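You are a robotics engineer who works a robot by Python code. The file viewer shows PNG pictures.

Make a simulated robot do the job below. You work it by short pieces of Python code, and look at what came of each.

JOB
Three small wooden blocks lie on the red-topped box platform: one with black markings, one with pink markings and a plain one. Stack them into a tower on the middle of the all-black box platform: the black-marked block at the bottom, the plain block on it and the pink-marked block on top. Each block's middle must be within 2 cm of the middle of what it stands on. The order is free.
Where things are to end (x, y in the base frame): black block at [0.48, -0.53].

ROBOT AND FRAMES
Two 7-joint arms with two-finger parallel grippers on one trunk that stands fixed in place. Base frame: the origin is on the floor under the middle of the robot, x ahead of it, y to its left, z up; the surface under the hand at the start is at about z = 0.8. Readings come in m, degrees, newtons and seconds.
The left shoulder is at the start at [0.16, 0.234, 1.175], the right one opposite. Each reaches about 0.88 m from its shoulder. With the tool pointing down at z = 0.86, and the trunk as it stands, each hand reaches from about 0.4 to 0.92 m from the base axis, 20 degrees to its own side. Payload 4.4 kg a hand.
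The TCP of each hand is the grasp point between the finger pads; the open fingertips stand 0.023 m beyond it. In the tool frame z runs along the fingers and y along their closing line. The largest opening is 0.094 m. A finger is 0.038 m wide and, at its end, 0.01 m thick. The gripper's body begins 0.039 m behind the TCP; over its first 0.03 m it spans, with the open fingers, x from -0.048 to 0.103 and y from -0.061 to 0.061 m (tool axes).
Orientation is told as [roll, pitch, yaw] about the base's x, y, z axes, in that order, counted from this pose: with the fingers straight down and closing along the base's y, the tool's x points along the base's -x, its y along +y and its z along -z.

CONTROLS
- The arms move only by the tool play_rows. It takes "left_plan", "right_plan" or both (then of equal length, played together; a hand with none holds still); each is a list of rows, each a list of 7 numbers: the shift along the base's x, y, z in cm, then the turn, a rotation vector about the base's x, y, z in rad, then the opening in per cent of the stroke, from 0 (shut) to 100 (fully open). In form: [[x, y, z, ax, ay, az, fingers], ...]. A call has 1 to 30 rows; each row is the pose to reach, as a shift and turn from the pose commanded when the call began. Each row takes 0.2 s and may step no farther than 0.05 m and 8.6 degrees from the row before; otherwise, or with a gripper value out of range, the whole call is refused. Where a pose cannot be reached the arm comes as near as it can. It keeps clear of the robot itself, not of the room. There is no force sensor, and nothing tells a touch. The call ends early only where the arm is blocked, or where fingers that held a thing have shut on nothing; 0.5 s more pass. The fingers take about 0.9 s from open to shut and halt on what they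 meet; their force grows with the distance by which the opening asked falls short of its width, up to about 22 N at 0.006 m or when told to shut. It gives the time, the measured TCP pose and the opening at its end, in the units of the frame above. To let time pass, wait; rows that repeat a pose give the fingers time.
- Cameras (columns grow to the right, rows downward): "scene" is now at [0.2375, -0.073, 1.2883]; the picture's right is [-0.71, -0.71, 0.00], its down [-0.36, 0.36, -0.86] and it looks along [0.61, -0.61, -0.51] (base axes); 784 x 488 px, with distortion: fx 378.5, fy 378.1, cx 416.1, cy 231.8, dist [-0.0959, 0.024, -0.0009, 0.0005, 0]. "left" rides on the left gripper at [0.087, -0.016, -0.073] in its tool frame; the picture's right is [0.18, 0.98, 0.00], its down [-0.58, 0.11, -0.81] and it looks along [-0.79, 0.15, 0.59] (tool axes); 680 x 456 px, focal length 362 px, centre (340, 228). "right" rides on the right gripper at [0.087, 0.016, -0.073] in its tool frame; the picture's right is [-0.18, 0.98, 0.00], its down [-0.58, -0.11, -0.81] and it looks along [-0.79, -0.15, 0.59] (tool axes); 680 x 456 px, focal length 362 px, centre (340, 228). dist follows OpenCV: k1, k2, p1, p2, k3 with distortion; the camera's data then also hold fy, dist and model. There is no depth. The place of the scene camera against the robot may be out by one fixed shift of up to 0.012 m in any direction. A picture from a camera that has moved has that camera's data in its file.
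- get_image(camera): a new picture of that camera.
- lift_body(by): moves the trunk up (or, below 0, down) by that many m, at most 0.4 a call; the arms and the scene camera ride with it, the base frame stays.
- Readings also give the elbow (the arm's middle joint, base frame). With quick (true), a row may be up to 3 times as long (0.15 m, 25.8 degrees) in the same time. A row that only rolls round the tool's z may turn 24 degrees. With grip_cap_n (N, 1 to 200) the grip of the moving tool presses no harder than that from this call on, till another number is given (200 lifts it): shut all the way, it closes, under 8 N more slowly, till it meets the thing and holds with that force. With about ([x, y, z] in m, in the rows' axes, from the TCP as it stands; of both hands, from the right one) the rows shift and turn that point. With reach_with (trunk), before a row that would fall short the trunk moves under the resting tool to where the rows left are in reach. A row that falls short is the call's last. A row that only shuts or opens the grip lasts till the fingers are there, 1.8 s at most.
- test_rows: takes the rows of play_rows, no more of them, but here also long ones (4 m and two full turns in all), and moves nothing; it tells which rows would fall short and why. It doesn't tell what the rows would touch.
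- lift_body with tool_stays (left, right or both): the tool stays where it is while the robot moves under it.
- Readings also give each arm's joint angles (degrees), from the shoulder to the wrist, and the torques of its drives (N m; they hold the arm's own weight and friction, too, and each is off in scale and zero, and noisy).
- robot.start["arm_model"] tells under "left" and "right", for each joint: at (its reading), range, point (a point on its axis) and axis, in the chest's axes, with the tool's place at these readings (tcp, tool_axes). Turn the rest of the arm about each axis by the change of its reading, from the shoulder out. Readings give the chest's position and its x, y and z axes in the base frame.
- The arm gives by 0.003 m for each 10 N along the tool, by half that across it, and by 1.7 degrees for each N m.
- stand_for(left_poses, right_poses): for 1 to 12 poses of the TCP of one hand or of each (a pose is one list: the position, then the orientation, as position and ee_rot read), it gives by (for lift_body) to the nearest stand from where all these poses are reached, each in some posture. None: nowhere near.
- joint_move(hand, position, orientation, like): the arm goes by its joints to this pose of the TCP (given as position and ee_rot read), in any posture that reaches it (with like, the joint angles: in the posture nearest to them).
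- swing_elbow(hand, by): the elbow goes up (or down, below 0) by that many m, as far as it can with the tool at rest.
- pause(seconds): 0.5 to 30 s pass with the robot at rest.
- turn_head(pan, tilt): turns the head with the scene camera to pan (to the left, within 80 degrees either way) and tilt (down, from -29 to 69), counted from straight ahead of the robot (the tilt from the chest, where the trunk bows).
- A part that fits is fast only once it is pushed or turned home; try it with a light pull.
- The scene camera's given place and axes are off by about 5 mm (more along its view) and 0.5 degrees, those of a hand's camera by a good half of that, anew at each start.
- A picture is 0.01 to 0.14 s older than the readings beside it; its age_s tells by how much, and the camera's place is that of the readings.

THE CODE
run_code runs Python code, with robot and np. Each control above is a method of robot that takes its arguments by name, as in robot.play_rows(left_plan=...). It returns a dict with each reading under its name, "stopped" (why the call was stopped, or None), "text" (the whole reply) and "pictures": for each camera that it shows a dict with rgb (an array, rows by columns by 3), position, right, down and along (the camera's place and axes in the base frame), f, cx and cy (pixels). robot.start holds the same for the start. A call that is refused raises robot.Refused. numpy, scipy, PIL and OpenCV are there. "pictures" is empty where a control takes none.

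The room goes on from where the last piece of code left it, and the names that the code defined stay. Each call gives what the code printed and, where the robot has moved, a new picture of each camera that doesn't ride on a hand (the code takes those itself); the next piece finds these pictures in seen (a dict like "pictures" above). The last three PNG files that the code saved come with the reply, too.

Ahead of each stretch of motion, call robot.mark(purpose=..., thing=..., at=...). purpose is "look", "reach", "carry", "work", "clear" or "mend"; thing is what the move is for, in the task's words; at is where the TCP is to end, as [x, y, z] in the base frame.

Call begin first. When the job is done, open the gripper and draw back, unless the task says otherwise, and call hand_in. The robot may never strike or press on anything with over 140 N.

Request:
begin()

```text
The code runs in /workdir/runs/start0.
time_s: 0.0
left_position: [0.3856, -0.038, 1.309]
left_ee_rot: [0.0, 0.0, 0.0]
left_grip_width: 0.094
left_joint angles: [126.9, 35.1, -44.2, 110.9, -55.7, 111.7, -63.4]
left_joint torques: [20.62, 8.06, 8.72, -3.72, 0.15, 0.07, 0.0]
left_elbow: [0.5014, 0.2545, 1.3268]
right_position: [0.4214, -0.3678, 1.2282]
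right_ee_rot: [-0.1, -0.1, 0.0]
right_grip_width: 0.0941
right_joint angles: [26.7, 103.1, 31.0, 125.2, 123.9, -111.6, 52.3]
right_joint torques: [8.33, 19.33, 5.2, -3.2, 0.02, -0.03, 0.03]
right_elbow: [0.2056, -0.601, 1.2448]
trunk travel left (down, up): [-0.164, 0.225]
chest position: [0.1142, 0.0004, 1.1568]
chest axes: [[0.9464, 0.0, -0.3229], [0.0, 1.0, 0.0], [0.3229, 0.0, 0.9464]]
head pan, tilt: [-44.9, 30.8]
at 0 s; pictures: scene
```

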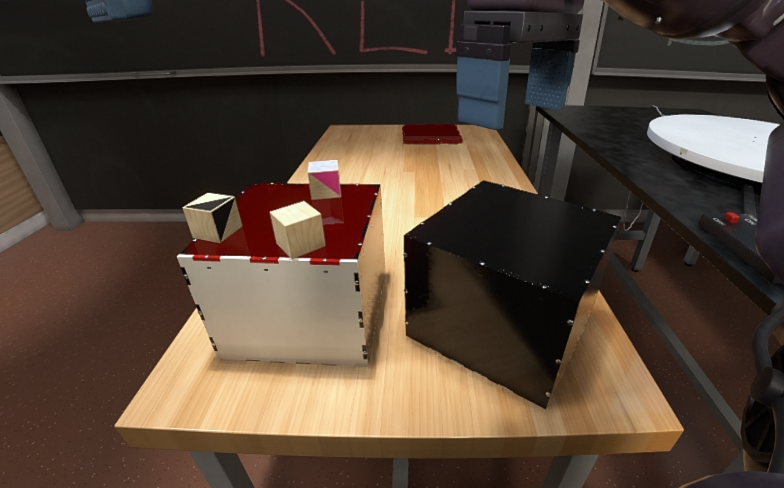

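```python
from PIL import Image
import cv2
print({k:v for k,v in robot.start.items() if k not in('pictures','text')})
P={}
for c in ['scene','left','right']:
    r=robot.get_image(camera=c)
    p=r['pictures'][c]; P[c]=p
    print(c,{k:v for k,v in p.items() if k!='rgb'})
    if c!='scene': Image.fromarray(p['rgb']).save(c+'.png')
im=Image.fromarray(P['scene']['rgb']).crop((160,140,400,290)).resize((1440,900),Image.BICUBIC); im.save('crop.png')
```

```text
{'stopped': None, 'time_s': 0.0, 'left_position': [0.3856, -0.038, 1.309], 'left_ee_rot': [0.0, 0.0, 0.0], 'left_grip_width': 0.094, 'left_joint angles': [126.9, 35.1, -44.2, 110.9, -55.7, 111.7, -63.4], 'left_joint torques': [20.62, 8.06, 8.72, -3.72, 0.15, 0.07, 0.0], 'left_elbow': [0.5014, 0.2545, 1.3268], 'right_position': [0.4214, -0.3678, 1.2282], 'right_ee_rot': [-0.1, -0.1, 0.0], 'right_grip_width': 0.0941, 'right_joint angles': [26.7, 103.1, 31.0, 125.2, 123.9, -111.6, 52.3], 'right_joint torques': [8.33, 19.33, 5.2, -3.2, 0.02, -0.03, 0.03], 'right_elbow': [0.2056, -0.601, 1.2448], 'trunk travel left (down, up)': [-0.164, 0.225], 'chest position': [0.1142, 0.0004, 1.1568], 'chest axes': [[0.9464, 0.0, -0.3229], [0.0, 1.0, 0.0], [0.3229, 0.0, 0.9464]], 'head pan, tilt': [-44.9, 30.8], 'arm_model': {'left': {'at': [126.87, 35.13, -44.21, 110.92, -55.71, 111.73, -63.41], 'range': [[-66.0, 170.0], [-23.0, 147.0], [-147.0, 147.0], [2.0, 144.0], [-164.0, 164.0], [-115.0, 115.0], [-172.0, 172.0]], 'point': [[0.02, 0.1708, 0.0], [0.0375, 0.2344, 0.0334], [0.123, 0.2486, 0.1049], [0.3143, 0.2548, 0.2867], [0.2771, 0.1571, 0.3348], [0.1566, -0.0381, 0.3857], [0.1744, -0.0381, 0.3336]], 'axis': [[0.0, -0.9553, -0.2955], [-0.6, -0.2364, 0.7643], [-0.7611, -0.1256, -0.6363], [0.595, -0.5257, -0.6079], [0.5129, 0.8307, -0.2163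], [0.8464, -0.4475, 0.2887], [-0.3228, 0.0001, 0.9465]], 'slides': [False, False, False, False, False, False, False], 'tcp': [0.2089, -0.0381, 0.2323], 'tool_axes': [[-0.9465, -0.0001, -0.3228], [-0.0001, 1.0, -0.0001], [0.3228, -0.0001, -0.9465]]}, 'right': {'at': [26.66, 103.08, 30.97, 125.24, 123.88, -111.61, 52.31], 'range': [[-66.0, 170.0], [-23.0, 147.0], [-147.0, 147.0], [2.0, 144.0], [-164.0, 164.0], [-115.0, 115.0], [-172.0, 172.0]], 'point': [[0.02, -0.1708, 0.0], [0.0298, -0.2441, 0.0022], [0.0334, -0.3532, 0.0285], [0.0588, -0.6012, 0.1156], [0.1158, -0.5411, 0.1954], [0.2143, -0.3682, 0.3205], [0.2321, -0.3682, 0.2684]], 'axis': [[0.0, -0.9553, 0.2955], [-0.8937, -0.1326, -0.4287], [0.0322, -0.9718, 0.2336], [-0.8437, 0.0989, 0.5277], [0.4191, 0.7355, 0.5323], [0.7488, -0.6115, 0.2554], [0.3229, 0.0001, -0.9464]], 'slides': [False, False, False, False, False, False, False], 'tcp': [0.2666, -0.3682, 0.1672], 'tool_axes': [[-0.9464, 0.0003, -0.3229], [0.0002, 1.0, 0.0002], [0.3229, 0.0001, -0.9464]]}}}
scene {'position': array([ 0.2375, -0.073 ,  1.2883]), 'right': array([-0.7054, -0.7088,  0.    ]), 'down': array([-0.3628,  0.361 , -0.8591]), 'along': array([ 0.6089, -0.606 , -0.5118]), 'f': 378.5, 'cx': 416.1, 'cy': 231.8, 'fy': 378.1, 'dist': array([-0.0959,  0.024 , -0.0009,  0.0005,  0.    ]), 'model': 'radial', 'age_s': 0.094}
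left {'position': array([ 0.2989, -0.0546,  1.3816]), 'right': array([-0.1832,  0.9831, -0.0016]), 'down': array([0.5815, 0.1096, 0.8061]), 'along': array([ 0.7927,  0.1468, -0.5918]), 'f': 362.5, 'cx': 340.0, 'cy': 228.0, 'age_s': 0.102}
right {'position': array([ 0.3332, -0.3508,  1.3011]), 'right': array([0.1851, 0.9828, 0.0012]), 'down': array([ 0.5815, -0.1105,  0.806 ]), 'along': array([ 0.7922, -0.1485, -0.5919]), 'f': 362.5, 'cx': 340.0, 'cy': 228.0, 'age_s': 0.082}
at 0 s; pictures: left.png, right.png, crop.png
```

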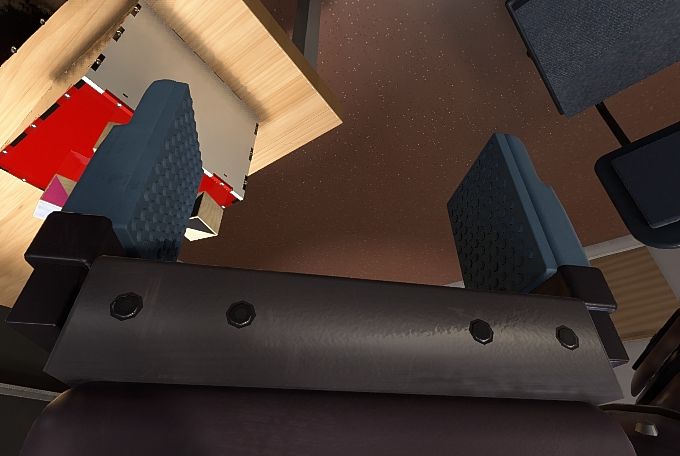

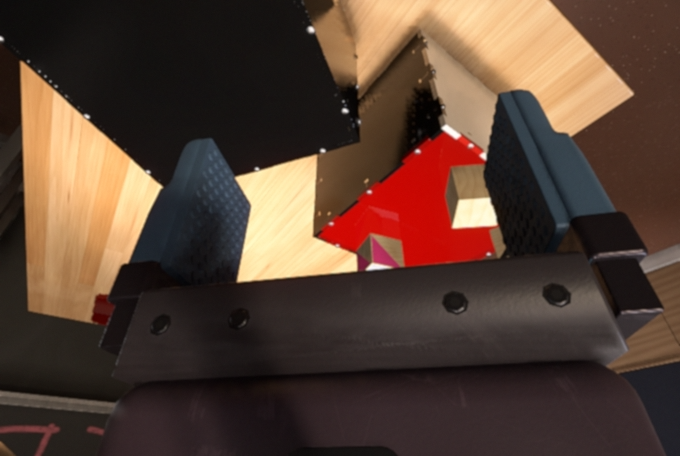

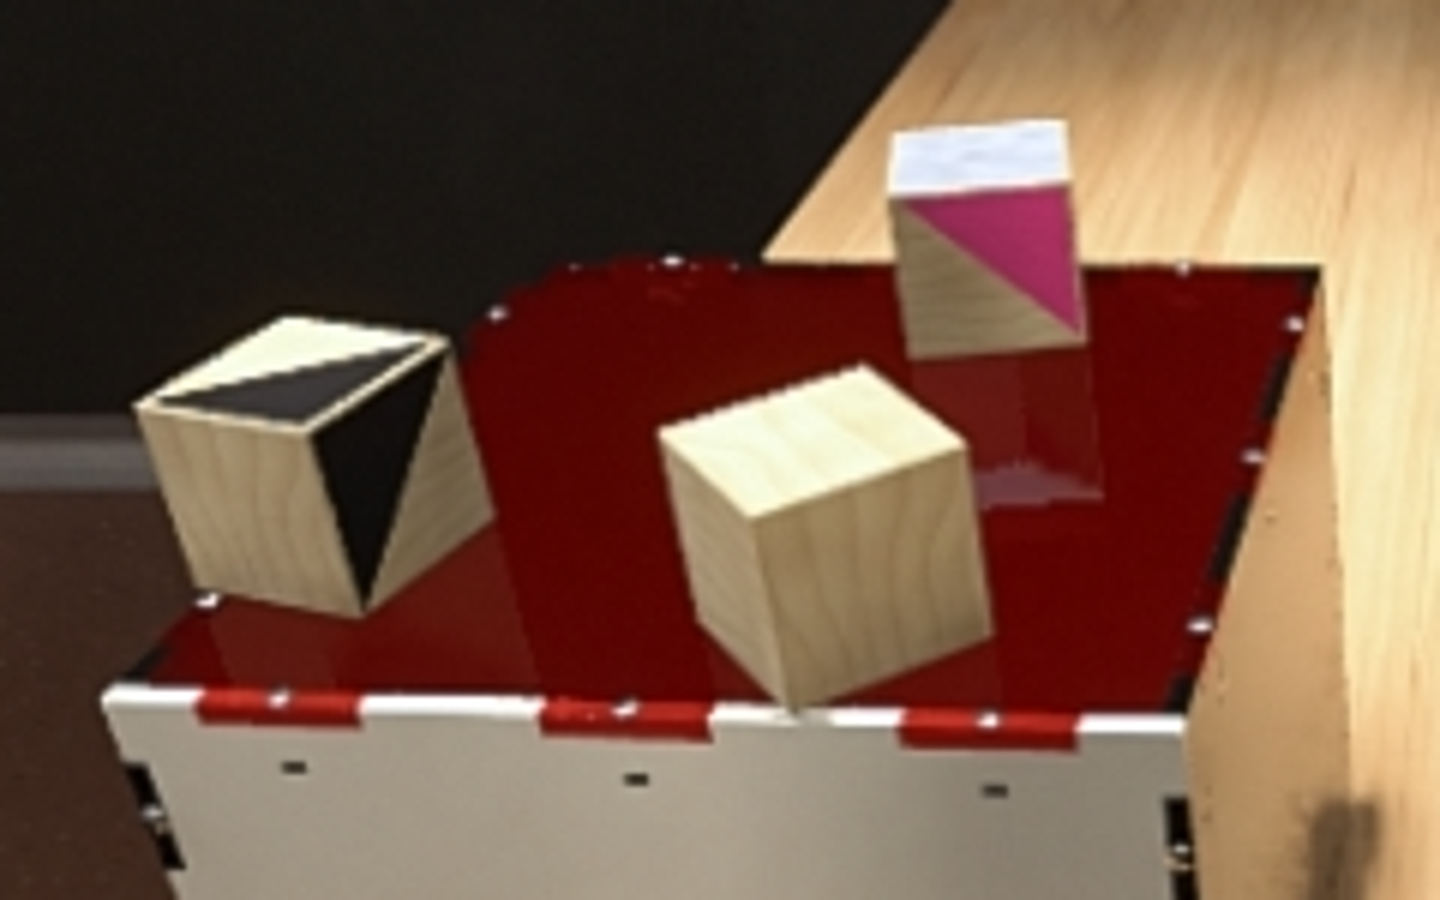

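```python
def ray(p,u,v):
    if 'dist' in p and p['dist'] is not None:
        K=np.array([[p['f'],0,p['cx']],[0,p['fy'],p['cy']],[0,0,1]])
        x,y=cv2.undistortPointsIter(np.array([[[u,v]]],float),K,np.array(p['dist'],float),None,None,(3,50,1e-9))[0,0]
    else: x,y=(u-p['cx'])/p['f'],(v-p['cy'])/p['f']
    d=p['along']+x*p['right']+y*p['down']; return np.array(p['position']),d/np.linalg.norm(d)
def proj(p,X):
    X=np.atleast_2d(X)-p['position']
    c=np.stack([X@p['right'],X@p['down'],X@p['along']],1)
    x,y=c[:,0]/c[:,2],c[:,1]/c[:,2]
    if 'dist' in p:
        k1,k2,p1,p2,k3=p['dist']; r2=x*x+y*y; k=1+k1*r2+k2*r2**2+k3*r2**3
        x,y=x*k+2*p1*x*y+p2*(r2+2*x*x), y*k+p1*(r2+2*y*y)+2*p2*x*y
    return np.stack([p['cx']+p['f']*x,p['cy']+p.get('fy',p['f'])*y],1)
def tri(obs):
    A=np.zeros((3,3));b=np.zeros(3);R=[ray(*o) for o in obs]
    for o,d in R:
        M=np.eye(3)-np.outer(d,d);A+=M;b+=M@o
    X=np.linalg.solve(A,b)
    return X.round(4),[round(float(np.linalg.norm(np.cross(X-o,d))),4) for o,d in R]
def onz(p,u,v,z):
    o,d=ray(p,u,v); return o+d*(z-o[2])/d[2]
def crop(p,box,s,name):
    im=Image.fromarray(p['rgb']).crop(box); im=im.resize((im.width*s,im.height*s),Image.BICUBIC); im.save(name)
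S,L,R_=P['scene'],P['left'],P['right']
print('NR',tri([(S,357.5,259.5),(L,84,76),(R_,444,126)]))
print('NL',tri([(S,177,255),(L,243,199)]))
print('FR',tri([(S,380,184),(R_,315,236)]))
print('table',tri([(S,115,427),(L,343,122),(R_,634,95)]))
print('black box corner',tri([(S,404,235),(R_,358,141)]))
crop(L,(20,60,270,260),5,'l.png'); crop(R_,(300,100,540,290),5,'r.png'); crop(S,(390,160,640,420),4,'s.png')
```

```text
NR (array([ 0.5689, -0.2936,  1.0141]), [0.0035, 0.0035, 0.0026])
NL (array([ 0.7463, -0.1274,  1.013 ]), [0.0025, 0.0025])
FR (array([ 0.7124, -0.456 ,  1.0248]), [0.0013, 0.0013])
table (array([0.7325, 0.0295, 0.8076]), [0.0034, 0.0025, 0.0051])
black box corner (array([ 0.5701, -0.3778,  1.0165]), [0.0024, 0.0024])
at 0 s; pictures: l.png, r.png, s.png
```

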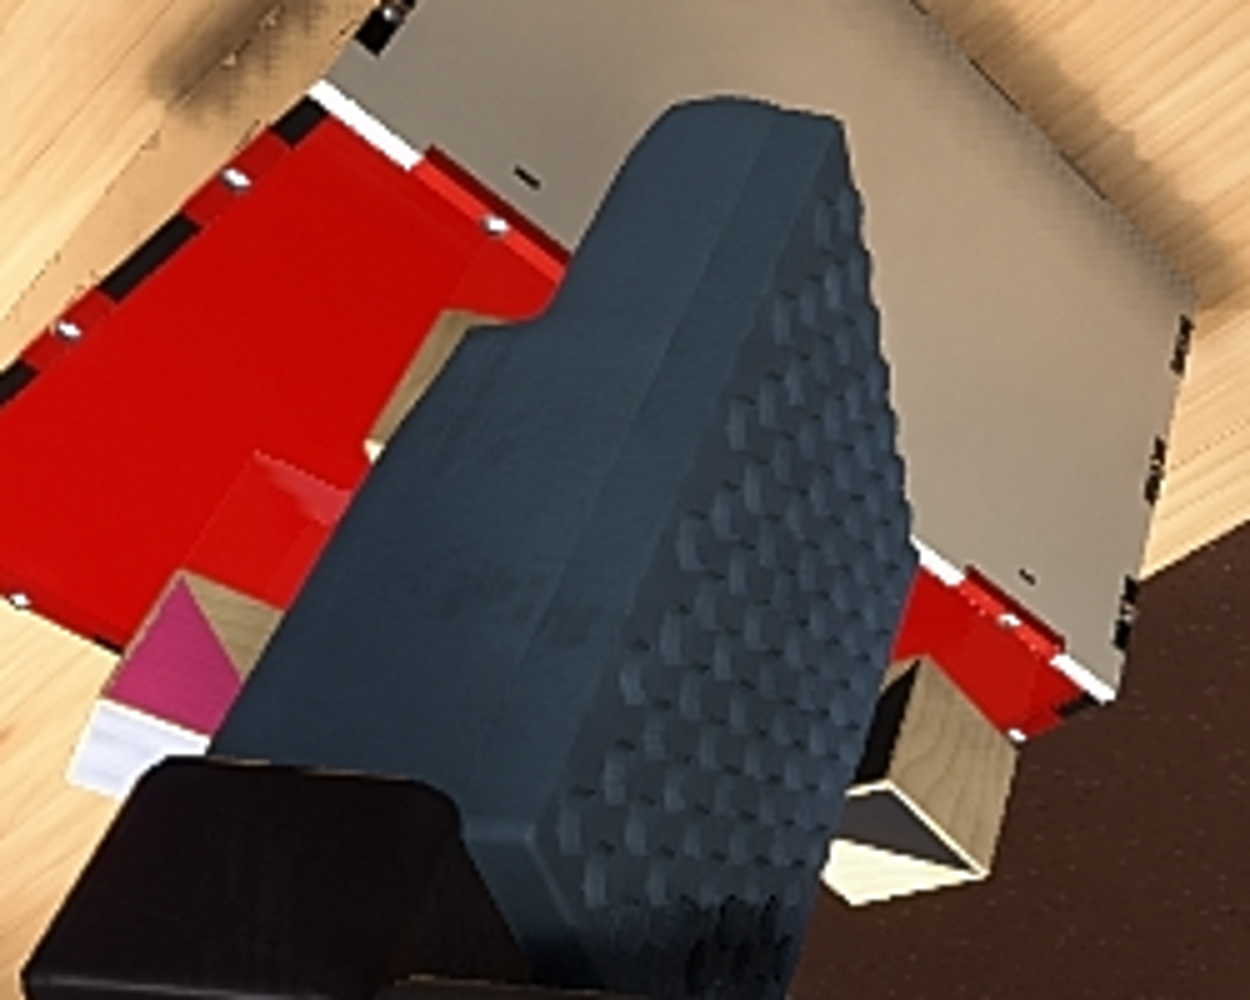

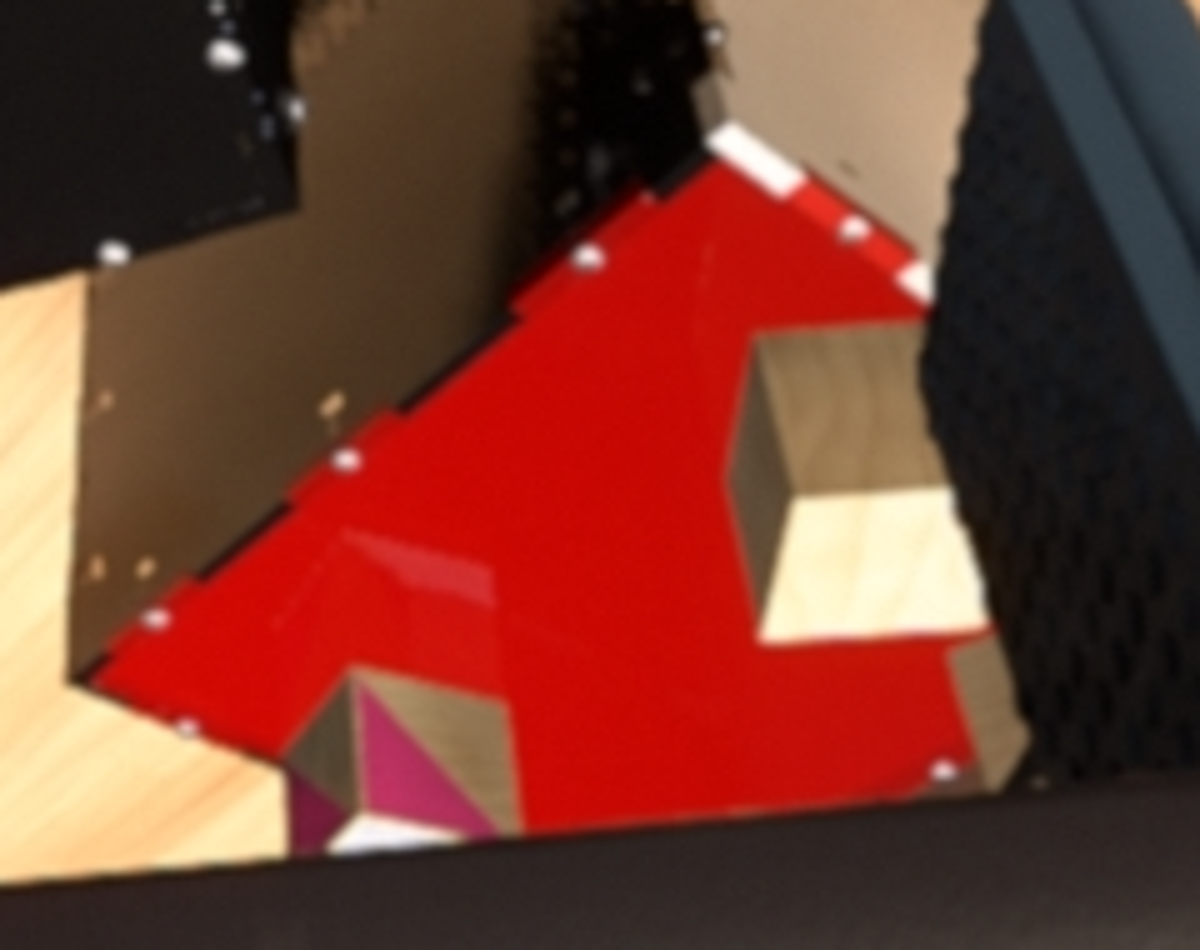

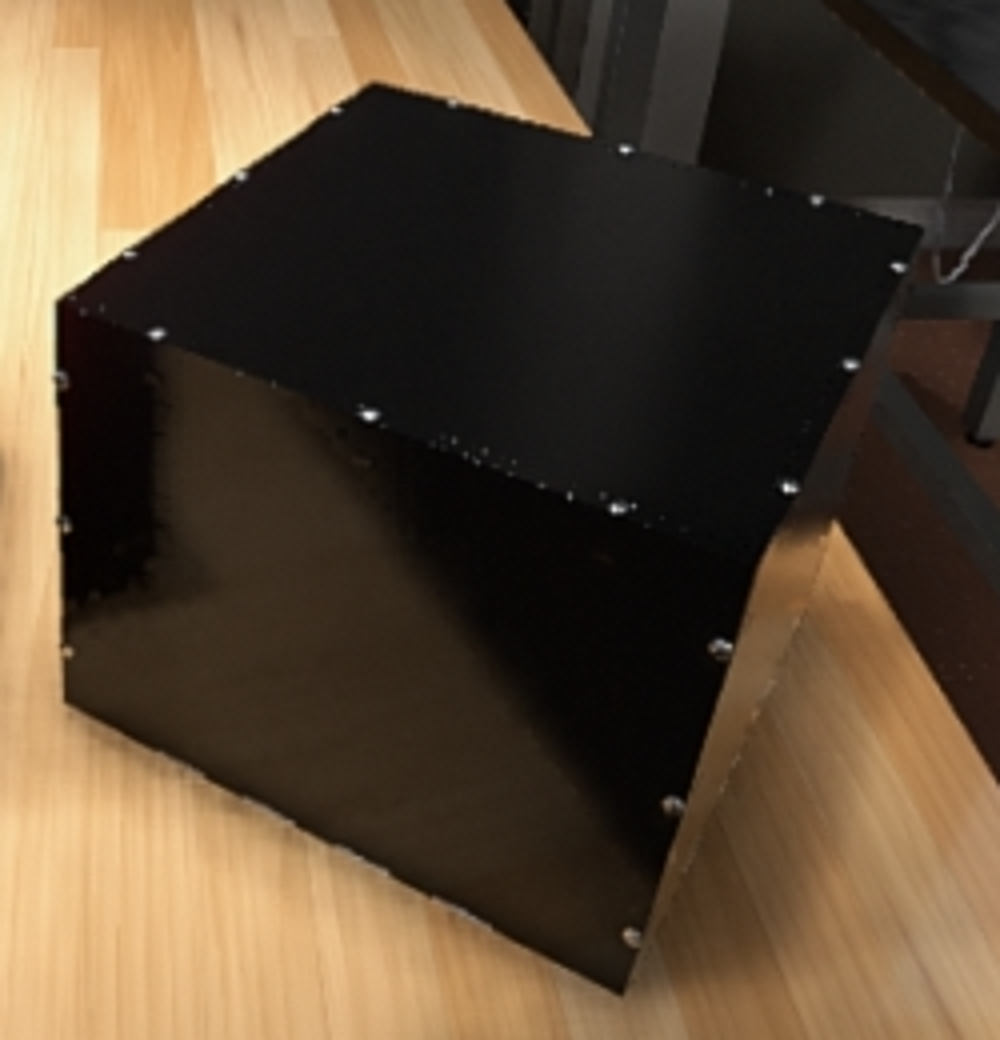

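```python
from scipy.optimize import least_squares
from scipy.spatial.transform import Rotation as Rot
sc=lambda x,y:(160+x/6,140+y/6); lc=lambda x,y:(20+x/5,60+y/5); rc=lambda x,y:(300+x/5,100+y/5); sb=lambda x,y:(390+x/4,160+y/4)
PIC={'S':(S,'scene'),'L':(L,'left'),'R':(R_,'right')}
pts={ # name:(plane,{pic:uv})
's1':('rs',{'S':sc(989,720),'L':lc(495,224),'R':rc(853,229)}),
's3':('rs',{'S':sc(280,698),'L':lc(1009,621)}),
'r1':('rs',{'S':sc(1200,625),'L':lc(235,178),'R':rc(588,257)}),
'r2':('rs',{'S':sc(1252,456),'L':lc(67,329),'R':rc(346,460)}),
'r3':('rs',{'S':sc(1294,324),'R':rc(155,618)}),
'f1':('rs',{'S':sc(1184,267),'L':lc(20,600),'R':rc(187,727)}),
'l1':('rs',{'S':sc(207,600),'L':lc(1017,736)}),
'NR':('r',{'S':sc(1187,735),'L':lc(320,80),'R':rc(730,120)}),
'NL':('r',{'S':sc(103,700),'L':lc(1117,692)}),
'FR':('r',{'S':sc(1321,266),'R':rc(70,683)}),
'n1':('bs',{'S':sb(156,333),'R':rc(226,53)}),
'n2':('bs',{'S':sb(370,414),'R':(310.5,30)}),
'e1':('bs',{'S':sb(129,254),'R':rc(114,252)}),
'e2':('bs',{'S':sb(241,176),'R':(257,169)}),
'g1':('bs',{'S':sb(453,103),'R':(148,172)}),
'g2':('bs',{'S':sb(626,149),'R':(87,117)}),
'g3':('bs',{'S':sb(817,200),'R':(1,39)}),
'B1':('b',{'S':sb(57,301),'R':rc(299,210)}),
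'T':('t',{'S':(115,427.5),'L':(343,122),'R':(634,95)}),
}
# corners counter-clockwise seen from above: index 0..3, top=1/bottom=0
blk={
'black':[('S',0,1,sc(137,405)),('S',1,1,sc(305,432)),('S',2,1,sc(449,338)),('S',3,1,sc(287,317)),('S',1,0,sc(362,616)),('S',2,0,sc(494,517)),
  ('L',1,1,lc(889,782)),('L',0,1,lc(988,876)),('L',3,1,lc(853,905)),('L',1,0,lc(922,656)),('L',0,0,lc(1017,745))],
'plain':[('S',0,1,sc(659,431)),('S',1,1,sc(752,518)),('S',2,1,sc(967,443)),('S',3,1,sc(864,365)),('S',0,0,sc(700,622)),('S',1,0,sc(795,713)),('S',2,0,sc(993,632)),
  ('R',2,1,rc(793,497)),('R',3,1,rc(760,643)),('R',2,0,rc(755,332)),('R',3,0,rc(725,480)),('L',2,0,lc(445,311)),('L',2,1,lc(366,443))],
'pink':[('S',0,1,sc(888,195)),('S',1,1,sc(1071,181)),('S',2,1,sc(1065,120)),('S',3,1,sc(892,132)),('S',0,0,sc(910,360)),('S',1,0,sc(1087,343)),
  ('R',1,0,rc(353,664)),('R',0,0,rc(508,702)),('R',1,1,rc(362,815)),('L',1,0,lc(181,570)),('L',1,1,lc(101,699)),('L',2,1,lc(67,779))]}
def corr(p,e):
    M=np.stack([p['right'],p['down'],p['along']],1); M2=M@Rot.from_rotvec(e[3:]).as_matrix()
    q=dict(p); q['position']=p['position']+M@e[:3]; q['right'],q['down'],q['along']=M2.T; return q
def corner(b,i,t,z0):
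    x,y,yaw,w,d,h=b; sx,sy=[(-1,1),(-1,-1),(1,-1),(1,1)][i]
    c,s=np.cos(yaw),np.sin(yaw); a,bb=sx*w/2,sy*d/2
    return np.array([x+c*a-s*bb,y+s*a+c*bb,z0+t*h])
names=list(pts); cams=['scene','left','right']
def unpack(v):
    E={c:v[6*i:6*i+6] for i,c in enumerate(cams)}
    Z={'r':v[18],'b':v[19],'t':v[20]}; Z['rs']=Z['r']+.0015; Z['bs']=Z['b']+.0015
    B={n:v[21+6*i:27+6*i] for i,n in enumerate(blk)}
    X={n:np.r_[v[39+2*i:41+2*i],Z[pts[n][0]]] for i,n in enumerate(names)}
    return E,Z,B,X
def res(v):
    E,Z,B,X=unpack(v); C={k:corr(p,E[c]) for k,(p,c) in PIC.items()}; r=[]
    r+=list(E['scene'][:3]/.007)+list(E['scene'][3:]/.007)
    for c in cams[1:]: r+=list(E[c][:3]/.0025)+list(E[c][3:]/.004)
    for n in names:
        for k,uv in pts[n][1].items(): r+=list((proj(C[k],X[n])[0]-uv)/.6)
    for n in blk:
        for k,i,t,uv in blk[n]: r+=list((proj(C[k],corner(B[n],i,t,Z['r']))[0]-uv)/.7)
    return np.array(r)
def solve():
    global names,E,Z,B,X
    names=list(pts)
    v=np.r_[np.zeros(18),1.015,1.015,.805, .75,-.2,.9,.05,.05,.05, .64,-.27,1.3,.05,.05,.05, .75,-.39,-.6,.05,.05,.05]
    for n in names:
        k,uv=list(pts[n][1].items())[0]; v=np.r_[v,onz(PIC[k][0],*uv,.805 if pts[n][0]=='t' else 1.015)[:2]]
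    s=least_squares(res,v,loss='soft_l1',x_scale=.01); E,Z,B,X=unpack(s.x)
    sd=np.sqrt(np.diag(np.linalg.inv(s.jac.T@s.jac)))
    print('rms',np.sqrt(np.mean(s.fun**2)),abs(s.fun).max()); print({c:E[c].round(4) for c in E}); print(Z,sd[18:21])
    for i,n in enumerate(B): print(n,B[n].round(4),np.degrees(B[n][2]),sd[21+6*i:24+6*i].round(4))
solve()
Sc=corr(S,E['scene'])
cs=np.array([onz(Sc,*sb(*q),Z['b']) for q in [(57,301),(374,83),(924,229),(765,555)]]); print(cs,cs.mean(0))
print(np.mean([onz(Sc,*sb(*q),Z['bs']) for q in [(370,414),(241,176),(626,149),(851,364)]],0))
```

```text
rms 5.553010436044801 37.08759728778728
{'scene': array([-0.0063,  0.0023,  0.0026,  0.0001, -0.0039, -0.0007]), 'left': array([ 0.0001, -0.0003,  0.0027, -0.0022,  0.0019,  0.0015]), 'right': array([-0.0011,  0.0004, -0.0066,  0.0003, -0.0031, -0.0044])}
{'r': np.float64(1.0068796389956138), 'b': np.float64(1.0060181248413778), 't': np.float64(0.8025522386962539), 'rs': np.float64(1.008379638995614), 'bs': np.float64(1.0075181248413778)} [0.00635613 0.00630385 0.01113733]
black [ 0.7653 -0.1856  0.5903 -0.0502  0.0401  0.0569] 33.8210658056494 [0.0139 0.0039 0.0655]
plain [ 0.6615 -0.2607  1.4958 -0.049  -0.0504  0.0495] 85.70425633631412 [0.0073 0.0027 0.0106]
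pink [ 0.7804 -0.3794 -0.5704  0.0492  0.0496  0.0496] -32.683352978495506 [0.0092 0.0041 0.0136]
[[ 0.58118627 -0.37949392  1.00601812]
 [ 0.62024619 -0.61900201  1.00601812]
 [ 0.37970517 -0.65959555  1.00601812]
 [ 0.33996817 -0.4263907   1.00601812]] [ 0.48027645 -0.52112055  1.00601812]
[ 0.47970716 -0.5186459   1.00751812]
at 0 s; pictures: none, as the robot has not moved
```

```python
def solve():
    global names,E,Z,B,X
    names=list(pts)
    v=np.r_[np.zeros(18),1.01,1.01,.805, .76,-.19,-1.0,.05,.05,.05, .66,-.26,-1.65,.05,.05,.05, .78,-.38,-.57,.05,.05,.05]
    for n in names:
        k,uv=list(pts[n][1].items())[0]; v=np.r_[v,onz(PIC[k][0],*uv,.805 if pts[n][0]=='t' else 1.01)[:2]]
    s=least_squares(res,v,x_scale=.01); s=least_squares(res,s.x,loss='soft_l1',x_scale=.01); E,Z,B,X=unpack(s.x)
    sd=np.sqrt(np.diag(np.linalg.inv(s.jac.T@s.jac)))
    print('rms',np.sqrt(np.mean(s.fun**2)),abs(s.fun).max()); print({c:E[c].round(4) for c in E}); print(Z,sd[18:21])
    for i,n in enumerate(B): print(n,B[n].round(4),np.degrees(B[n][2]),sd[21+6*i:24+6*i].round(4))
solve()
Sc=corr(S,E['scene'])
cs=np.array([onz(Sc,*sb(*q),Z['b']) for q in [(57,301),(374,83),(924,229),(765,555)]]); print(cs,cs.mean(0))
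print(np.mean([onz(Sc,*sb(*q),Z['bs']) for q in [(370,414),(241,176),(626,149),(851,364)]],0))
```

```text
rms 0.48679198268478324 2.545980177486193
{'scene': array([-0.0067,  0.0021,  0.0029, -0.0009, -0.0026, -0.0021]), 'left': array([ 0.0001, -0.0001,  0.0026, -0.0008,  0.0023,  0.0014]), 'right': array([-0.0011,  0.0002, -0.0064,  0.0011, -0.0036, -0.005 ])}
{'r': np.float64(1.0062611387199705), 'b': np.float64(1.0057177726497792), 't': np.float64(0.8013774852288721), 'rs': np.float64(1.0077611387199705), 'bs': np.float64(1.0072177726497793)} [0.00630908 0.00624573 0.01113421]
black [ 0.7793 -0.1898 -1.0454  0.0496  0.0487  0.0495] -59.89497525435772 [0.009  0.0026 0.019 ]
plain [ 0.6613 -0.2609 -1.6457  0.049   0.0502  0.0495] -94.29256893258766 [0.0072 0.0027 0.0107]
pink [ 0.7802 -0.3796 -0.5687  0.0492  0.0494  0.0495] -32.58694767117919 [0.009  0.0042 0.0137]
[[ 0.58078869 -0.3795793   1.00571777]
 [ 0.61979547 -0.61905823  1.00571777]
 [ 0.37958873 -0.66060621  1.00571777]
 [ 0.33987701 -0.42700154  1.00571777]] [ 0.48001248 -0.52156132  1.00571777]
[ 0.47950288 -0.51906896  1.00721777]
at 0 s; pictures: none, as the robot has not moved
```

```python
from scipy.interpolate import BSpline
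cmd={'p':np.array([0.4214,-0.3678,1.2282]),'yaw':0.0,'g':100}
def plan(ctrl,yaw=None,g=None,vmax=.042,acc=.016,turn=(0,1),gspan=(0,1)):
    """smooth path from the commanded pose via control points; eased speed"""
    yaw=cmd['yaw'] if yaw is None else yaw; g=cmd['g'] if g is None else g
    C=np.vstack([cmd['p']]+[np.array(c,float) for c in ctrl]); k=min(2,len(C)-1)
    t=np.r_[[0]*k,np.linspace(0,1,len(C)-k+1),[1]*k]
    Q=BSpline(t,C,k)(np.linspace(0,1,600)); s=np.r_[0,np.cumsum(np.linalg.norm(np.diff(Q,axis=0),axis=1))]; Ls=s[-1]
    sm=(s[1:]+s[:-1])/2; v=np.minimum(vmax,np.sqrt(2*acc*np.minimum(sm,Ls-sm))); T=np.r_[0,np.cumsum(np.diff(s)/v)]
    n=int(np.ceil(T[-1])); rows=[]
    for i in range(1,n+1):
        si=np.interp(T[-1]*i/n,T,s); q=np.array([np.interp(si,s,Q[:,j]) for j in range(3)]); f=si/Ls
        a=np.clip((f-turn[0])/(turn[1]-turn[0]),0,1); b=np.clip((f-gspan[0])/(gspan[1]-gspan[0]),0,1)
        rows.append([*((q-cmd['p'])*100),0,0,np.radians((yaw-cmd['yaw'])*a),cmd['g']+(g-cmd['g'])*b])
    return [[float(x) for x in r] for r in rows]
def play(rows,**kw):
    r=robot.play_rows(right_plan=rows,**kw)
    cmd['p']=cmd['p']+np.array(rows[-1][:3])/100; cmd['yaw']+=np.degrees(rows[-1][5]); cmd['g']=rows[-1][6]
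    print(r['text']); print('cmd',cmd); return r
rows=plan([[.70,-.23,1.19],[.783,-.190,1.11]],yaw=30)
print(len(rows)); print(robot.test_rows(right_plan=rows)['text'])
def rel(p,yaw,g=100): return [*map(float,(np.array(p)-cmd['p'])*100),0,0,float(np.radians(yaw-cmd['yaw'])),g]
seq=[([.783,-.19,1.11],30),([.783,-.19,1.036],30),([.783,-.19,1.12],30),([.482,-.527,1.11],0),([.482,-.527,1.036],0),([.482,-.527,1.12],0),([.665,-.262,1.11],-4),([.665,-.262,1.036],-4),([.665,-.262,1.12],-4),([.482,-.527,1.14],0),([.482,-.527,1.086],0),([.482,-.527,1.16],0),([.785,-.382,1.11],-33),([.785,-.382,1.036],-33),([.785,-.382,1.14],-33),([.482,-.527,1.18],0),([.482,-.527,1.136],0),([.482,-.527,1.24],0)]
print(robot.test_rows(right_plan=[rel(*s) for s in seq])['text'])
```

```text
13
right hand would fall short: row 9, 10, 11, 12, 13 (row 9: joint 2 at its end (1 is at the shoulder); short by 0.03 m and 2.0 degrees; another posture of the arm reaches the last pose; with reach_with the robot looks for a place from which the rows are in reach)
right hand would fall short: row 1, 2, 3, 4, 13, 14, 15 (row 1: joint 2 at its end (1 is at the shoulder); short by 0.127 m and 10.0 degrees; another posture of the arm reaches the last pose; with reach_with the robot looks for a place from which the rows are in reach)
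at 0 s; pictures: scene
```

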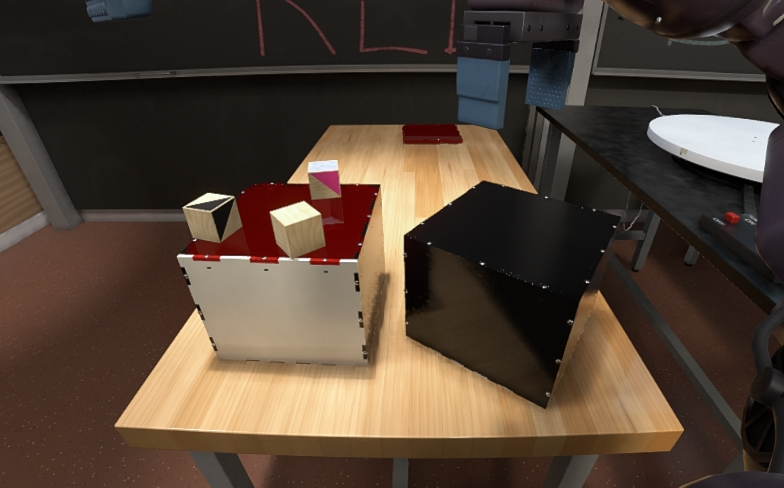

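```python
AM=robot.start['arm_model']['right']; lo,hi=np.array(AM['range']).T
CH=(np.array(robot.start['chest position']),np.array(robot.start['chest axes']).T)
def fk(q,ch=None,m=AM):
    ch=ch or CH
    Rm=np.eye(3);t=np.zeros(3);Pj=[]
    for i in range(7):
        p=np.array(m['point'][i]);a=np.array(m['axis'][i]);Pj.append(Rm@p+t)
        Ri=Rot.from_rotvec(a/np.linalg.norm(a)*np.radians(q[i]-m['at'][i])).as_matrix()
        t=t+Rm@(p-Ri@p);Rm=Rm@Ri
    return ch[0]+ch[1]@(Rm@np.array(m['tcp'])+t), ch[1]@Rm@np.array(m['tool_axes']).T, np.array([ch[0]+ch[1]@p for p in Pj])
q0=np.array(AM['at']); print(fk(q0))
R0=np.diag([-1.,1,-1])
def ik(p,yaw,qi,ch=None,w=1e-4,pitch=0):
    Rt=Rot.from_euler('yz',[pitch,yaw],degrees=True).as_matrix()@R0
    def f(q):
        a,b,_=fk(q,ch); return np.r_[(a-p)*10,Rot.from_matrix(b@Rt.T).as_rotvec()*2,(q-qi)*w]
    s=least_squares(f,np.clip(qi,lo+1.1,hi-1.1),bounds=(lo+1,hi-1),max_nfev=60); return s.x,np.linalg.norm(s.fun[:6])
rng=np.random.default_rng(0)
for p,yaw in [([.783,-.19,1.11],30),([.783,-.19,1.036],30),([.785,-.382,1.11],-33),([.482,-.527,1.036],0),([.482,-.527,1.18],0)]:
    print(p,yaw); out=[]
    for k in range(25):
        q,e=ik(np.array(p),yaw,rng.uniform(lo,hi),w=1e-5)
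        if e<.005: out.append(q)
    for q in sorted(out,key=lambda q:(q[5]>0,q[0])): print('  ',q.round(0),fk(q)[2][3].round(2))
print(robot.stand_for(right_poses=[[*p,0,0,y] for p,y in [seq[i] for i in (0,1,4,6,7,12,13,14,15,17)]])['text'])
```

```text
(array([ 0.42049912, -0.3678    ,  1.22895294]), array([[-9.99937370e-01,  2.53860000e-04, -1.23102062e-17],
       [ 3.00000000e-04,  1.00000000e+00,  1.00000000e-04],
       [-1.23102062e-17,  1.24700000e-04, -9.99937370e-01]]), array([[ 0.133128  , -0.1704    ,  1.150342  ],
       [ 0.1431131 , -0.2437    ,  1.14925966],
       [ 0.15501241, -0.3528    ,  1.17298754],
       [ 0.20717556, -0.6008    ,  1.24721732],
       [ 0.28688778, -0.5407    ,  1.30433474],
       [ 0.42050297, -0.3678    ,  1.39092373],
       [ 0.4205258 , -0.3678    ,  1.33586867]]))
[0.783, -0.19, 1.11] 30
   [  95.   44.  -41.   68.   74. -113.    9.] [ 0.51 -0.37  1.15]
   [  98.   48.  -50.   68.   81. -108.   10.] [ 0.51 -0.38  1.17]
   [  99.   48.  -52.   68.   83. -107.   10.] [ 0.51 -0.38  1.17]
   [ 134.   -7.  123.   68. -106.  -89.  -60.] [ 0.47 -0.04  1.27]
   [ 141.   -1.  140.   68. -121.  -80.  -56.] [ 0.46 -0.06  1.32]
   [  95.   45.  -43.   68. -105.  112. -171.] [ 0.51 -0.37  1.15]
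   [ 103.   50.  -60.   68.  -92.  103. -170.] [ 0.51 -0.38  1.2 ]
   [ 108.   52.  -71.   68.  -84.   97. -170.] [ 0.5  -0.39  1.22]
   [ 115.   54.  -85.   68.  -75.   91. -171.] [ 0.5  -0.38  1.26]
   [116. -12.  86.  68. 100. 108. 119.] [ 0.49 -0.04  1.17]
   [131.  -8. 117.  68.  78.  92. 119.] [ 0.47 -0.04  1.25]
   [ 142.   43. -143.   68.  -30.   67.  171.] [ 0.47 -0.29  1.38]
   [ 143.   41. -146.   68.  -27.   66.  169.] [ 0.47 -0.28  1.39]
   [ 143.   41. -146.   68.  -27.   66.  169.] [ 0.47 -0.28  1.39]
   [143.   2. 146.  68.  54.  77. 126.] [ 0.46 -0.07  1.33]
   [143.   2. 146.  68.  54.  77. 126.] [ 0.46 -0.07  1.33]
[0.783, -0.19, 1.036] 30
   [ 96.  49. -59.  71.  84. -98.  11.] [ 0.5  -0.39  1.15]
   [101.  51. -69.  71.  91. -93.  11.] [ 0.5  -0.39  1.18]
   [102.  52. -71.  71.  92. -92.  11.] [ 0.5  -0.39  1.19]
   [105.  53. -77.  71.  96. -89.  11.] [ 0.5  -0.39  1.2 ]
   [109.  53. -85.  71. 101. -85.  10.] [ 0.5  -0.39  1.22]
   [ 110.  -15.   87.   71.  -77. -103.  -62.] [ 0.48 -0.04  1.13]
   [ 123.   51. -112.   71.  120.  -72.    5.] [ 0.5  -0.36  1.29]
   [  97.   50.  -61.   71.  -94.   97. -169.] [ 0.5  -0.39  1.16]
   [ 101.   52.  -71.   71.  -88.   92. -169.] [ 0.5  -0.39  1.18]
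   [111. -15.  89.  71. 103. 102. 118.] [ 0.48 -0.04  1.13]
   [133.  -7. 132.  70.  72.  79. 119.] [ 0.47 -0.04  1.25]
   [136.  -4. 139.  70.  65.  75. 121.] [ 0.47 -0.05  1.28]
   [ 138.   40. -145.   70.  -29.   59.  171.] [ 0.49 -0.29  1.35]
   [138.  -1. 145.  70.  60.  71. 123.] [ 0.47 -0.06  1.29]
   [ 138.   40. -146.   70.  -28.   59.  170.] [ 0.49 -0.28  1.35]
[0.785, -0.382, 1.11] -33
   [  88.   57.  -32.   62.   69. -114.   50.] [ 0.47 -0.45  1.14]
   [  88.   57.  -32.   62.   69. -114.   50.] [ 0.47 -0.45  1.14]
   [  88.   57.  -32.   62.   69. -114.   50.] [ 0.47 -0.45  1.14]
   [  88.   57.  -32.   62.   69. -114.   50.] [ 0.47 -0.45  1.14]
   [  88.   57.  -32.   62.   69. -114.   50.] [ 0.47 -0.45  1.14]
   [  89.   58.  -35.   62.   71. -113.   51.] [ 0.47 -0.45  1.15]
   [  89.   59.  -37.   62.   73. -112.   51.] [ 0.47 -0.45  1.15]
   [  95.   63.  -52.   62.   84. -105.   53.] [ 0.46 -0.47  1.19]
   [ 105.    9.   74.   63.  -68. -114.  -11.] [ 0.53 -0.18  1.14]
   [ 105.    9.   74.   63.  -68. -114.  -11.] [ 0.53 -0.18  1.14]
   [ 129.   12.  121.   62. -111.  -87.  -11.] [ 0.52 -0.16  1.28]
   [ 100.   65.  -63.   62.  -89.  101. -127.] [ 0.45 -0.47  1.21]
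   [ 108.   67.  -80.   63.  -79.   94. -128.] [ 0.45 -0.47  1.24]
   [110.   8.  83.  63. 103. 109. 168.] [ 0.53 -0.17  1.17]
   [111.   8.  86.  63. 101. 107. 167.] [ 0.53 -0.17  1.17]
   [ 116.   68.  -96.   63.  -70.   88. -129.] [ 0.45 -0.46  1.27]
   [119.   8. 101.  63.  88.  99. 167.] [ 0.53 -0.16  1.22]
[0.482, -0.527, 1.036] 0
   [ 34. 127. -37. 115. 118. -60.  10.] [ 0.18 -0.56  1.36]
   [ 64. 121. -60. 116. 109. -69.  15.] [ 0.16 -0.58  1.31]
   [ 105.    9.   96.  116.  -88. -101. -104.] [ 0.53 -0.19  1.13]
   [ 137.  121. -124.  116.   97.  -82.   18.] [ 0.15 -0.6   1.24]
   [ 140.   24.  126.  116. -112.  -60.  -96.] [ 0.49 -0.22  1.36]
   [ 140.   25.  127.  116. -113.  -59.  -96.] [ 0.48 -0.22  1.37]
   [ -27.   97.   44.  112.  -81.   86. -160.] [ 0.15 -0.61  1.22]
   [  6. 146. -29. 113. -34.  42. 170.] [ 0.24 -0.47  1.44]
   [  6. 146. -29. 113. -34.  42. 170.] [ 0.24 -0.47  1.44]
   [  6. 146. -29. 113. -34.  42. 170.] [ 0.24 -0.47  1.44]
   [  6. 146. -29. 113. -34.  42. 170.] [ 0.24 -0.47  1.44]
   [  7. 145. -28. 113. -35.  43. 171.] [ 0.23 -0.47  1.43]
   [  7. 145. -28. 113. -35.  43. 171.] [ 0.23 -0.47  1.43]
   [   9.   78.   28.  113.  -95.  111. -159.] [ 0.17 -0.61  1.08]
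   [  81.  119.  -75.  116.  -74.   72. -164.] [ 0.15 -0.59  1.29]
   [  85.  119.  -79.  116.  -75.   73. -164.] [ 0.15 -0.59  1.29]
   [ 97.   9.  89. 116.  96. 110.  77.] [ 0.53 -0.2   1.08]
   [ 107.  119.  -98.  116.  -78.   77. -163.] [ 0.15 -0.6   1.27]
   [ 114.  119. -104.  116.  -79.   78. -163.] [ 0.15 -0.6   1.26]
   [ 120.  120. -109.  116.  -80.   79. -162.] [ 0.15 -0.6   1.26]
[0.482, -0.527, 1.18] 0
   [ -12.   99.   53.  105.  105. -109.   20.] [ 0.17 -0.61  1.22]
   [  -6.   98.   48.  105.  104. -110.   21.] [ 0.17 -0.61  1.21]
   [   4.   95.   41.  105.  103. -114.   22.] [ 0.18 -0.61  1.2 ]
   [   4.   95.   41.  105.  103. -114.   22.] [ 0.18 -0.61  1.2 ]
   [ 44. 134. -32. 107. 129. -78.   5.] [ 0.14 -0.53  1.39]
   [ 98. 120. -68. 110. 112. -96.  16.] [ 0.14 -0.59  1.29]
   [ 112.   16.   80.  110. -101. -114. -106.] [ 0.54 -0.22  1.2 ]
   [ 112.   16.   80.  110. -101. -114. -106.] [ 0.54 -0.22  1.2 ]
   [ 127.  119.  -93.  110.  108. -101.   17.] [ 0.15 -0.6   1.27]
   [  71.  124.  -46.  109.  -62.   90. -167.] [ 0.14 -0.58  1.33]
   [116.  16.  84. 110.  76. 109.  76.] [ 0.53 -0.21  1.22]
   [ 127.  119.  -94.  110.  -72.  101. -163.] [ 0.15 -0.6   1.26]
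   [140.  18. 105. 110.  61.  83.  86.] [ 0.48 -0.18  1.37]
by: -0.1
at 0 s; pictures: scene
```

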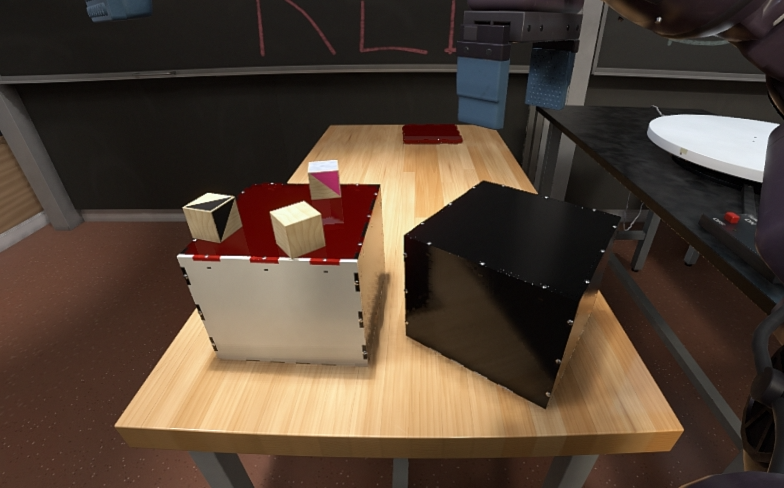

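```python
for via in [[.5,-.33,1.13],[.55,-.36,1.13],[.6,-.28,1.17],[.5,-.25,1.15],[.5,-.25,1.2],[.6,-.37,1.2]]:
    rows=plan([via,[.783,-.190,1.115]],yaw=30)
    print(via,len(rows),robot.test_rows(right_plan=rows)['text'])
for qi in ([100,49,-54,68,84,-106,10],[108,52,-71,68,96,-97,10]):
    q1,e=ik(np.array([.783,-.19,1.115]),30,np.array(qi,float)); print(q1.round(1),e)
    for f in np.linspace(0,1,9):
        p,Rm,J=fk(q0+(q1-q0)*f); print('  ',p.round(3),Rot.from_matrix(Rm@R0).as_euler('xyz',degrees=True).round(0),J[3].round(2))
```

```text
[0.5, -0.33, 1.13] 13 right hand would fall short: row 9, 10, 11, 12, 13 (row 9: joint 2 at its end (1 is at the shoulder); short by 0.01 m and 1.0 degrees; another posture of the arm reaches the last pose; with reach_with the robot looks for a place from which the rows are in reach)
[0.55, -0.36, 1.13] 13 right hand would fall short: row 9, 10, 11, 12, 13 (row 9: joint 2 at its end (1 is at the shoulder); short by 0.008 m and 1.0 degrees; another posture of the arm reaches the last pose; with reach_with the robot looks for a place from which the rows are in reach)
[0.6, -0.28, 1.17] 13 right hand would fall short: row 9, 10, 11, 12, 13 (row 9: joint 2 at its end (1 is at the shoulder); short by 0.018 m and 1.0 degrees; another posture of the arm reaches the last pose; with reach_with the robot looks for a place from which the rows are in reach)
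[0.5, -0.25, 1.15] 13 right hand would fall short: row 9, 10, 11, 12, 13 (row 9: joint 2 at its end (1 is at the shoulder); short by 0.02 m and 1.0 degrees; another posture of the arm reaches the last pose; with reach_with the robot looks for a place from which the rows are in reach)
[0.5, -0.25, 1.2] 13 right hand would fall short: row 9, 10, 11, 12, 13 (row 9: joint 2 at its end (1 is at the shoulder); short by 0.025 m and 2.0 degrees; another posture of the arm reaches the last pose; with reach_with the robot looks for a place from which the rows are in reach)
[0.6, -0.37, 1.2] 13 right hand would fall short: row 9, 10, 11, 12, 13 (row 9: joint 2 at its end (1 is at the shoulder); short by 0.016 m and 1.0 degrees; another posture of the arm reaches the last pose; with reach_with the robot looks for a place from which the rows are in reach)
[ 100.5   48.8  -54.    67.9   84.1 -106.5   10.1] 2.4261889869855025e-07
   [ 0.42  -0.368  1.229] [ 0.  0. -0.] [ 0.21 -0.6   1.25]
   [ 0.466 -0.393  1.219] [ 8. -2. -0.] [ 0.23 -0.61  1.21]
   [ 0.516 -0.406  1.2  ] [14. -3.  0.] [ 0.26 -0.6   1.17]
   [ 0.569 -0.403  1.176] [18. -3.  3.] [ 0.3  -0.59  1.14]
   [ 0.623 -0.382  1.151] [20. -3.  7.] [ 0.35 -0.56  1.13]
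   [ 0.673 -0.344  1.129] [19. -3. 12.] [ 0.4  -0.53  1.12]
   [ 0.718 -0.295  1.114] [16. -2. 17.] [ 0.44 -0.48  1.13]
   [ 0.754 -0.242  1.108] [ 9. -1. 24.] [ 0.48 -0.43  1.15]
   [ 0.783 -0.19   1.115] [-0. -0. 30.] [ 0.51 -0.38  1.18]
[108.5  52.5 -71.   68.1  96.  -97.7  10.1] 1.969340828585005e-07
   [ 0.42  -0.368  1.229] [ 0.  0. -0.] [ 0.21 -0.6   1.25]
   [ 0.467 -0.387  1.216] [ 9. -1.  0.] [ 0.23 -0.6   1.21]
   [ 0.517 -0.394  1.195] [16. -1.  2.] [ 0.26 -0.6   1.18]
   [ 0.571 -0.384  1.169] [21. -1.  5.] [ 0.31 -0.59  1.15]
   [ 0.624 -0.357  1.144] [23. -1.  9.] [ 0.35 -0.56  1.14]
   [ 0.673 -0.318  1.122] [22. -1. 14.] [ 0.4  -0.53  1.15]
   [ 0.715 -0.271  1.108] [18. -0. 19.] [ 0.44 -0.49  1.16]
   [ 0.751 -0.227  1.104] [10. -0. 25.] [ 0.48 -0.44  1.19]
   [ 0.783 -0.19   1.115] [ 0. -0. 30.] [ 0.5  -0.39  1.23]
at 0 s; pictures: scene
```

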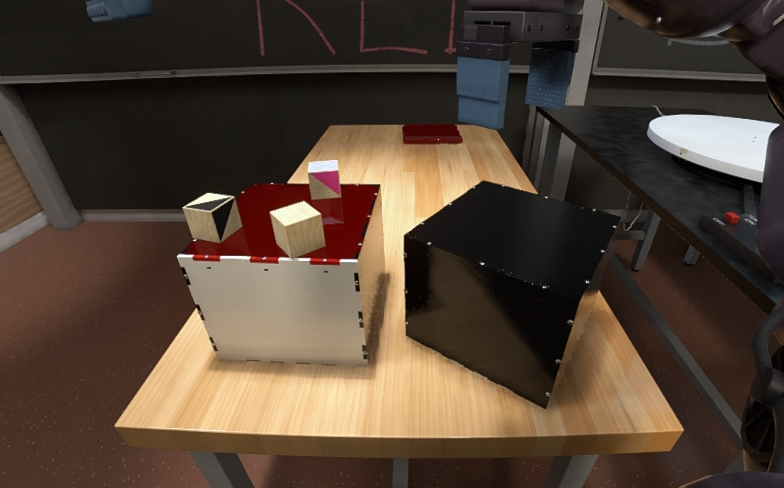

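```python
tgt=np.array([.783,-.19,1.135])
q1,e=ik(tgt,30,np.array([110,53,-71,66,96,-100,10.])); print(q1.round(1),e)
robot.mark(purpose='reach',thing='black-marked block',at=[.783,-.19,1.036])
r=robot.joint_move(hand='right',position=tgt.tolist(),orientation=[0,0,30],like=q1.round(1).tolist()); print(r['text'])
cmd.update(p=tgt.copy(),yaw=30.)
R1=robot.get_image(camera='right')['pictures']['right']; crop(R1,(0,0,680,456),2,'r.png'); print({k:v for k,v in R1.items() if k!='rgb'})
```

```text
[110.1  52.4 -70.5  66.9  96.5 -99.5   9.7] 3.2545276191051166e-07
time_s: 4.8
left_position: [0.3856, -0.0387, 1.3082]
left_ee_rot: [0.0, 0.0, 0.0]
left_grip_width: 0.094
left_joint angles: [126.6, 34.8, -43.8, 110.9, -55.9, 112.1, -63.2]
left_joint torques: [20.29, 8.37, 8.13, -3.67, 0.04, 0.05, 0.11]
left_elbow: [0.5059, 0.2553, 1.3245]
right_position: [0.7818, -0.1901, 1.1351]
right_ee_rot: [0.2, 0.0, 29.9]
right_grip_width: 0.0941
right_joint angles: [112.6, 53.0, -75.6, 66.8, 100.0, -97.0, 9.3]
right_joint torques: [29.43, 8.26, 6.63, -0.68, 0.01, 0.13, 0.0]
right_elbow: [0.498, -0.3834, 1.247]
trunk travel left (down, up): [-0.164, 0.225]
chest position: [0.1138, 0.0004, 1.157]
chest axes: [[0.9467, 0.0, -0.322], [0.0, 1.0, 0.0], [0.322, 0.0, 0.9467]]
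head pan, tilt: [-44.9, 30.8]
{'position': array([ 0.6985, -0.2199,  1.2078]), 'right': array([-0.3297,  0.9441,  0.0032]), 'down': array([0.5582, 0.1922, 0.8071]), 'along': array([ 0.7614,  0.2679, -0.5903]), 'f': 362.5, 'cx': 340.0, 'cy': 228.0, 'age_s': 0.1}
at 5 s; pictures: scene, r.png
```

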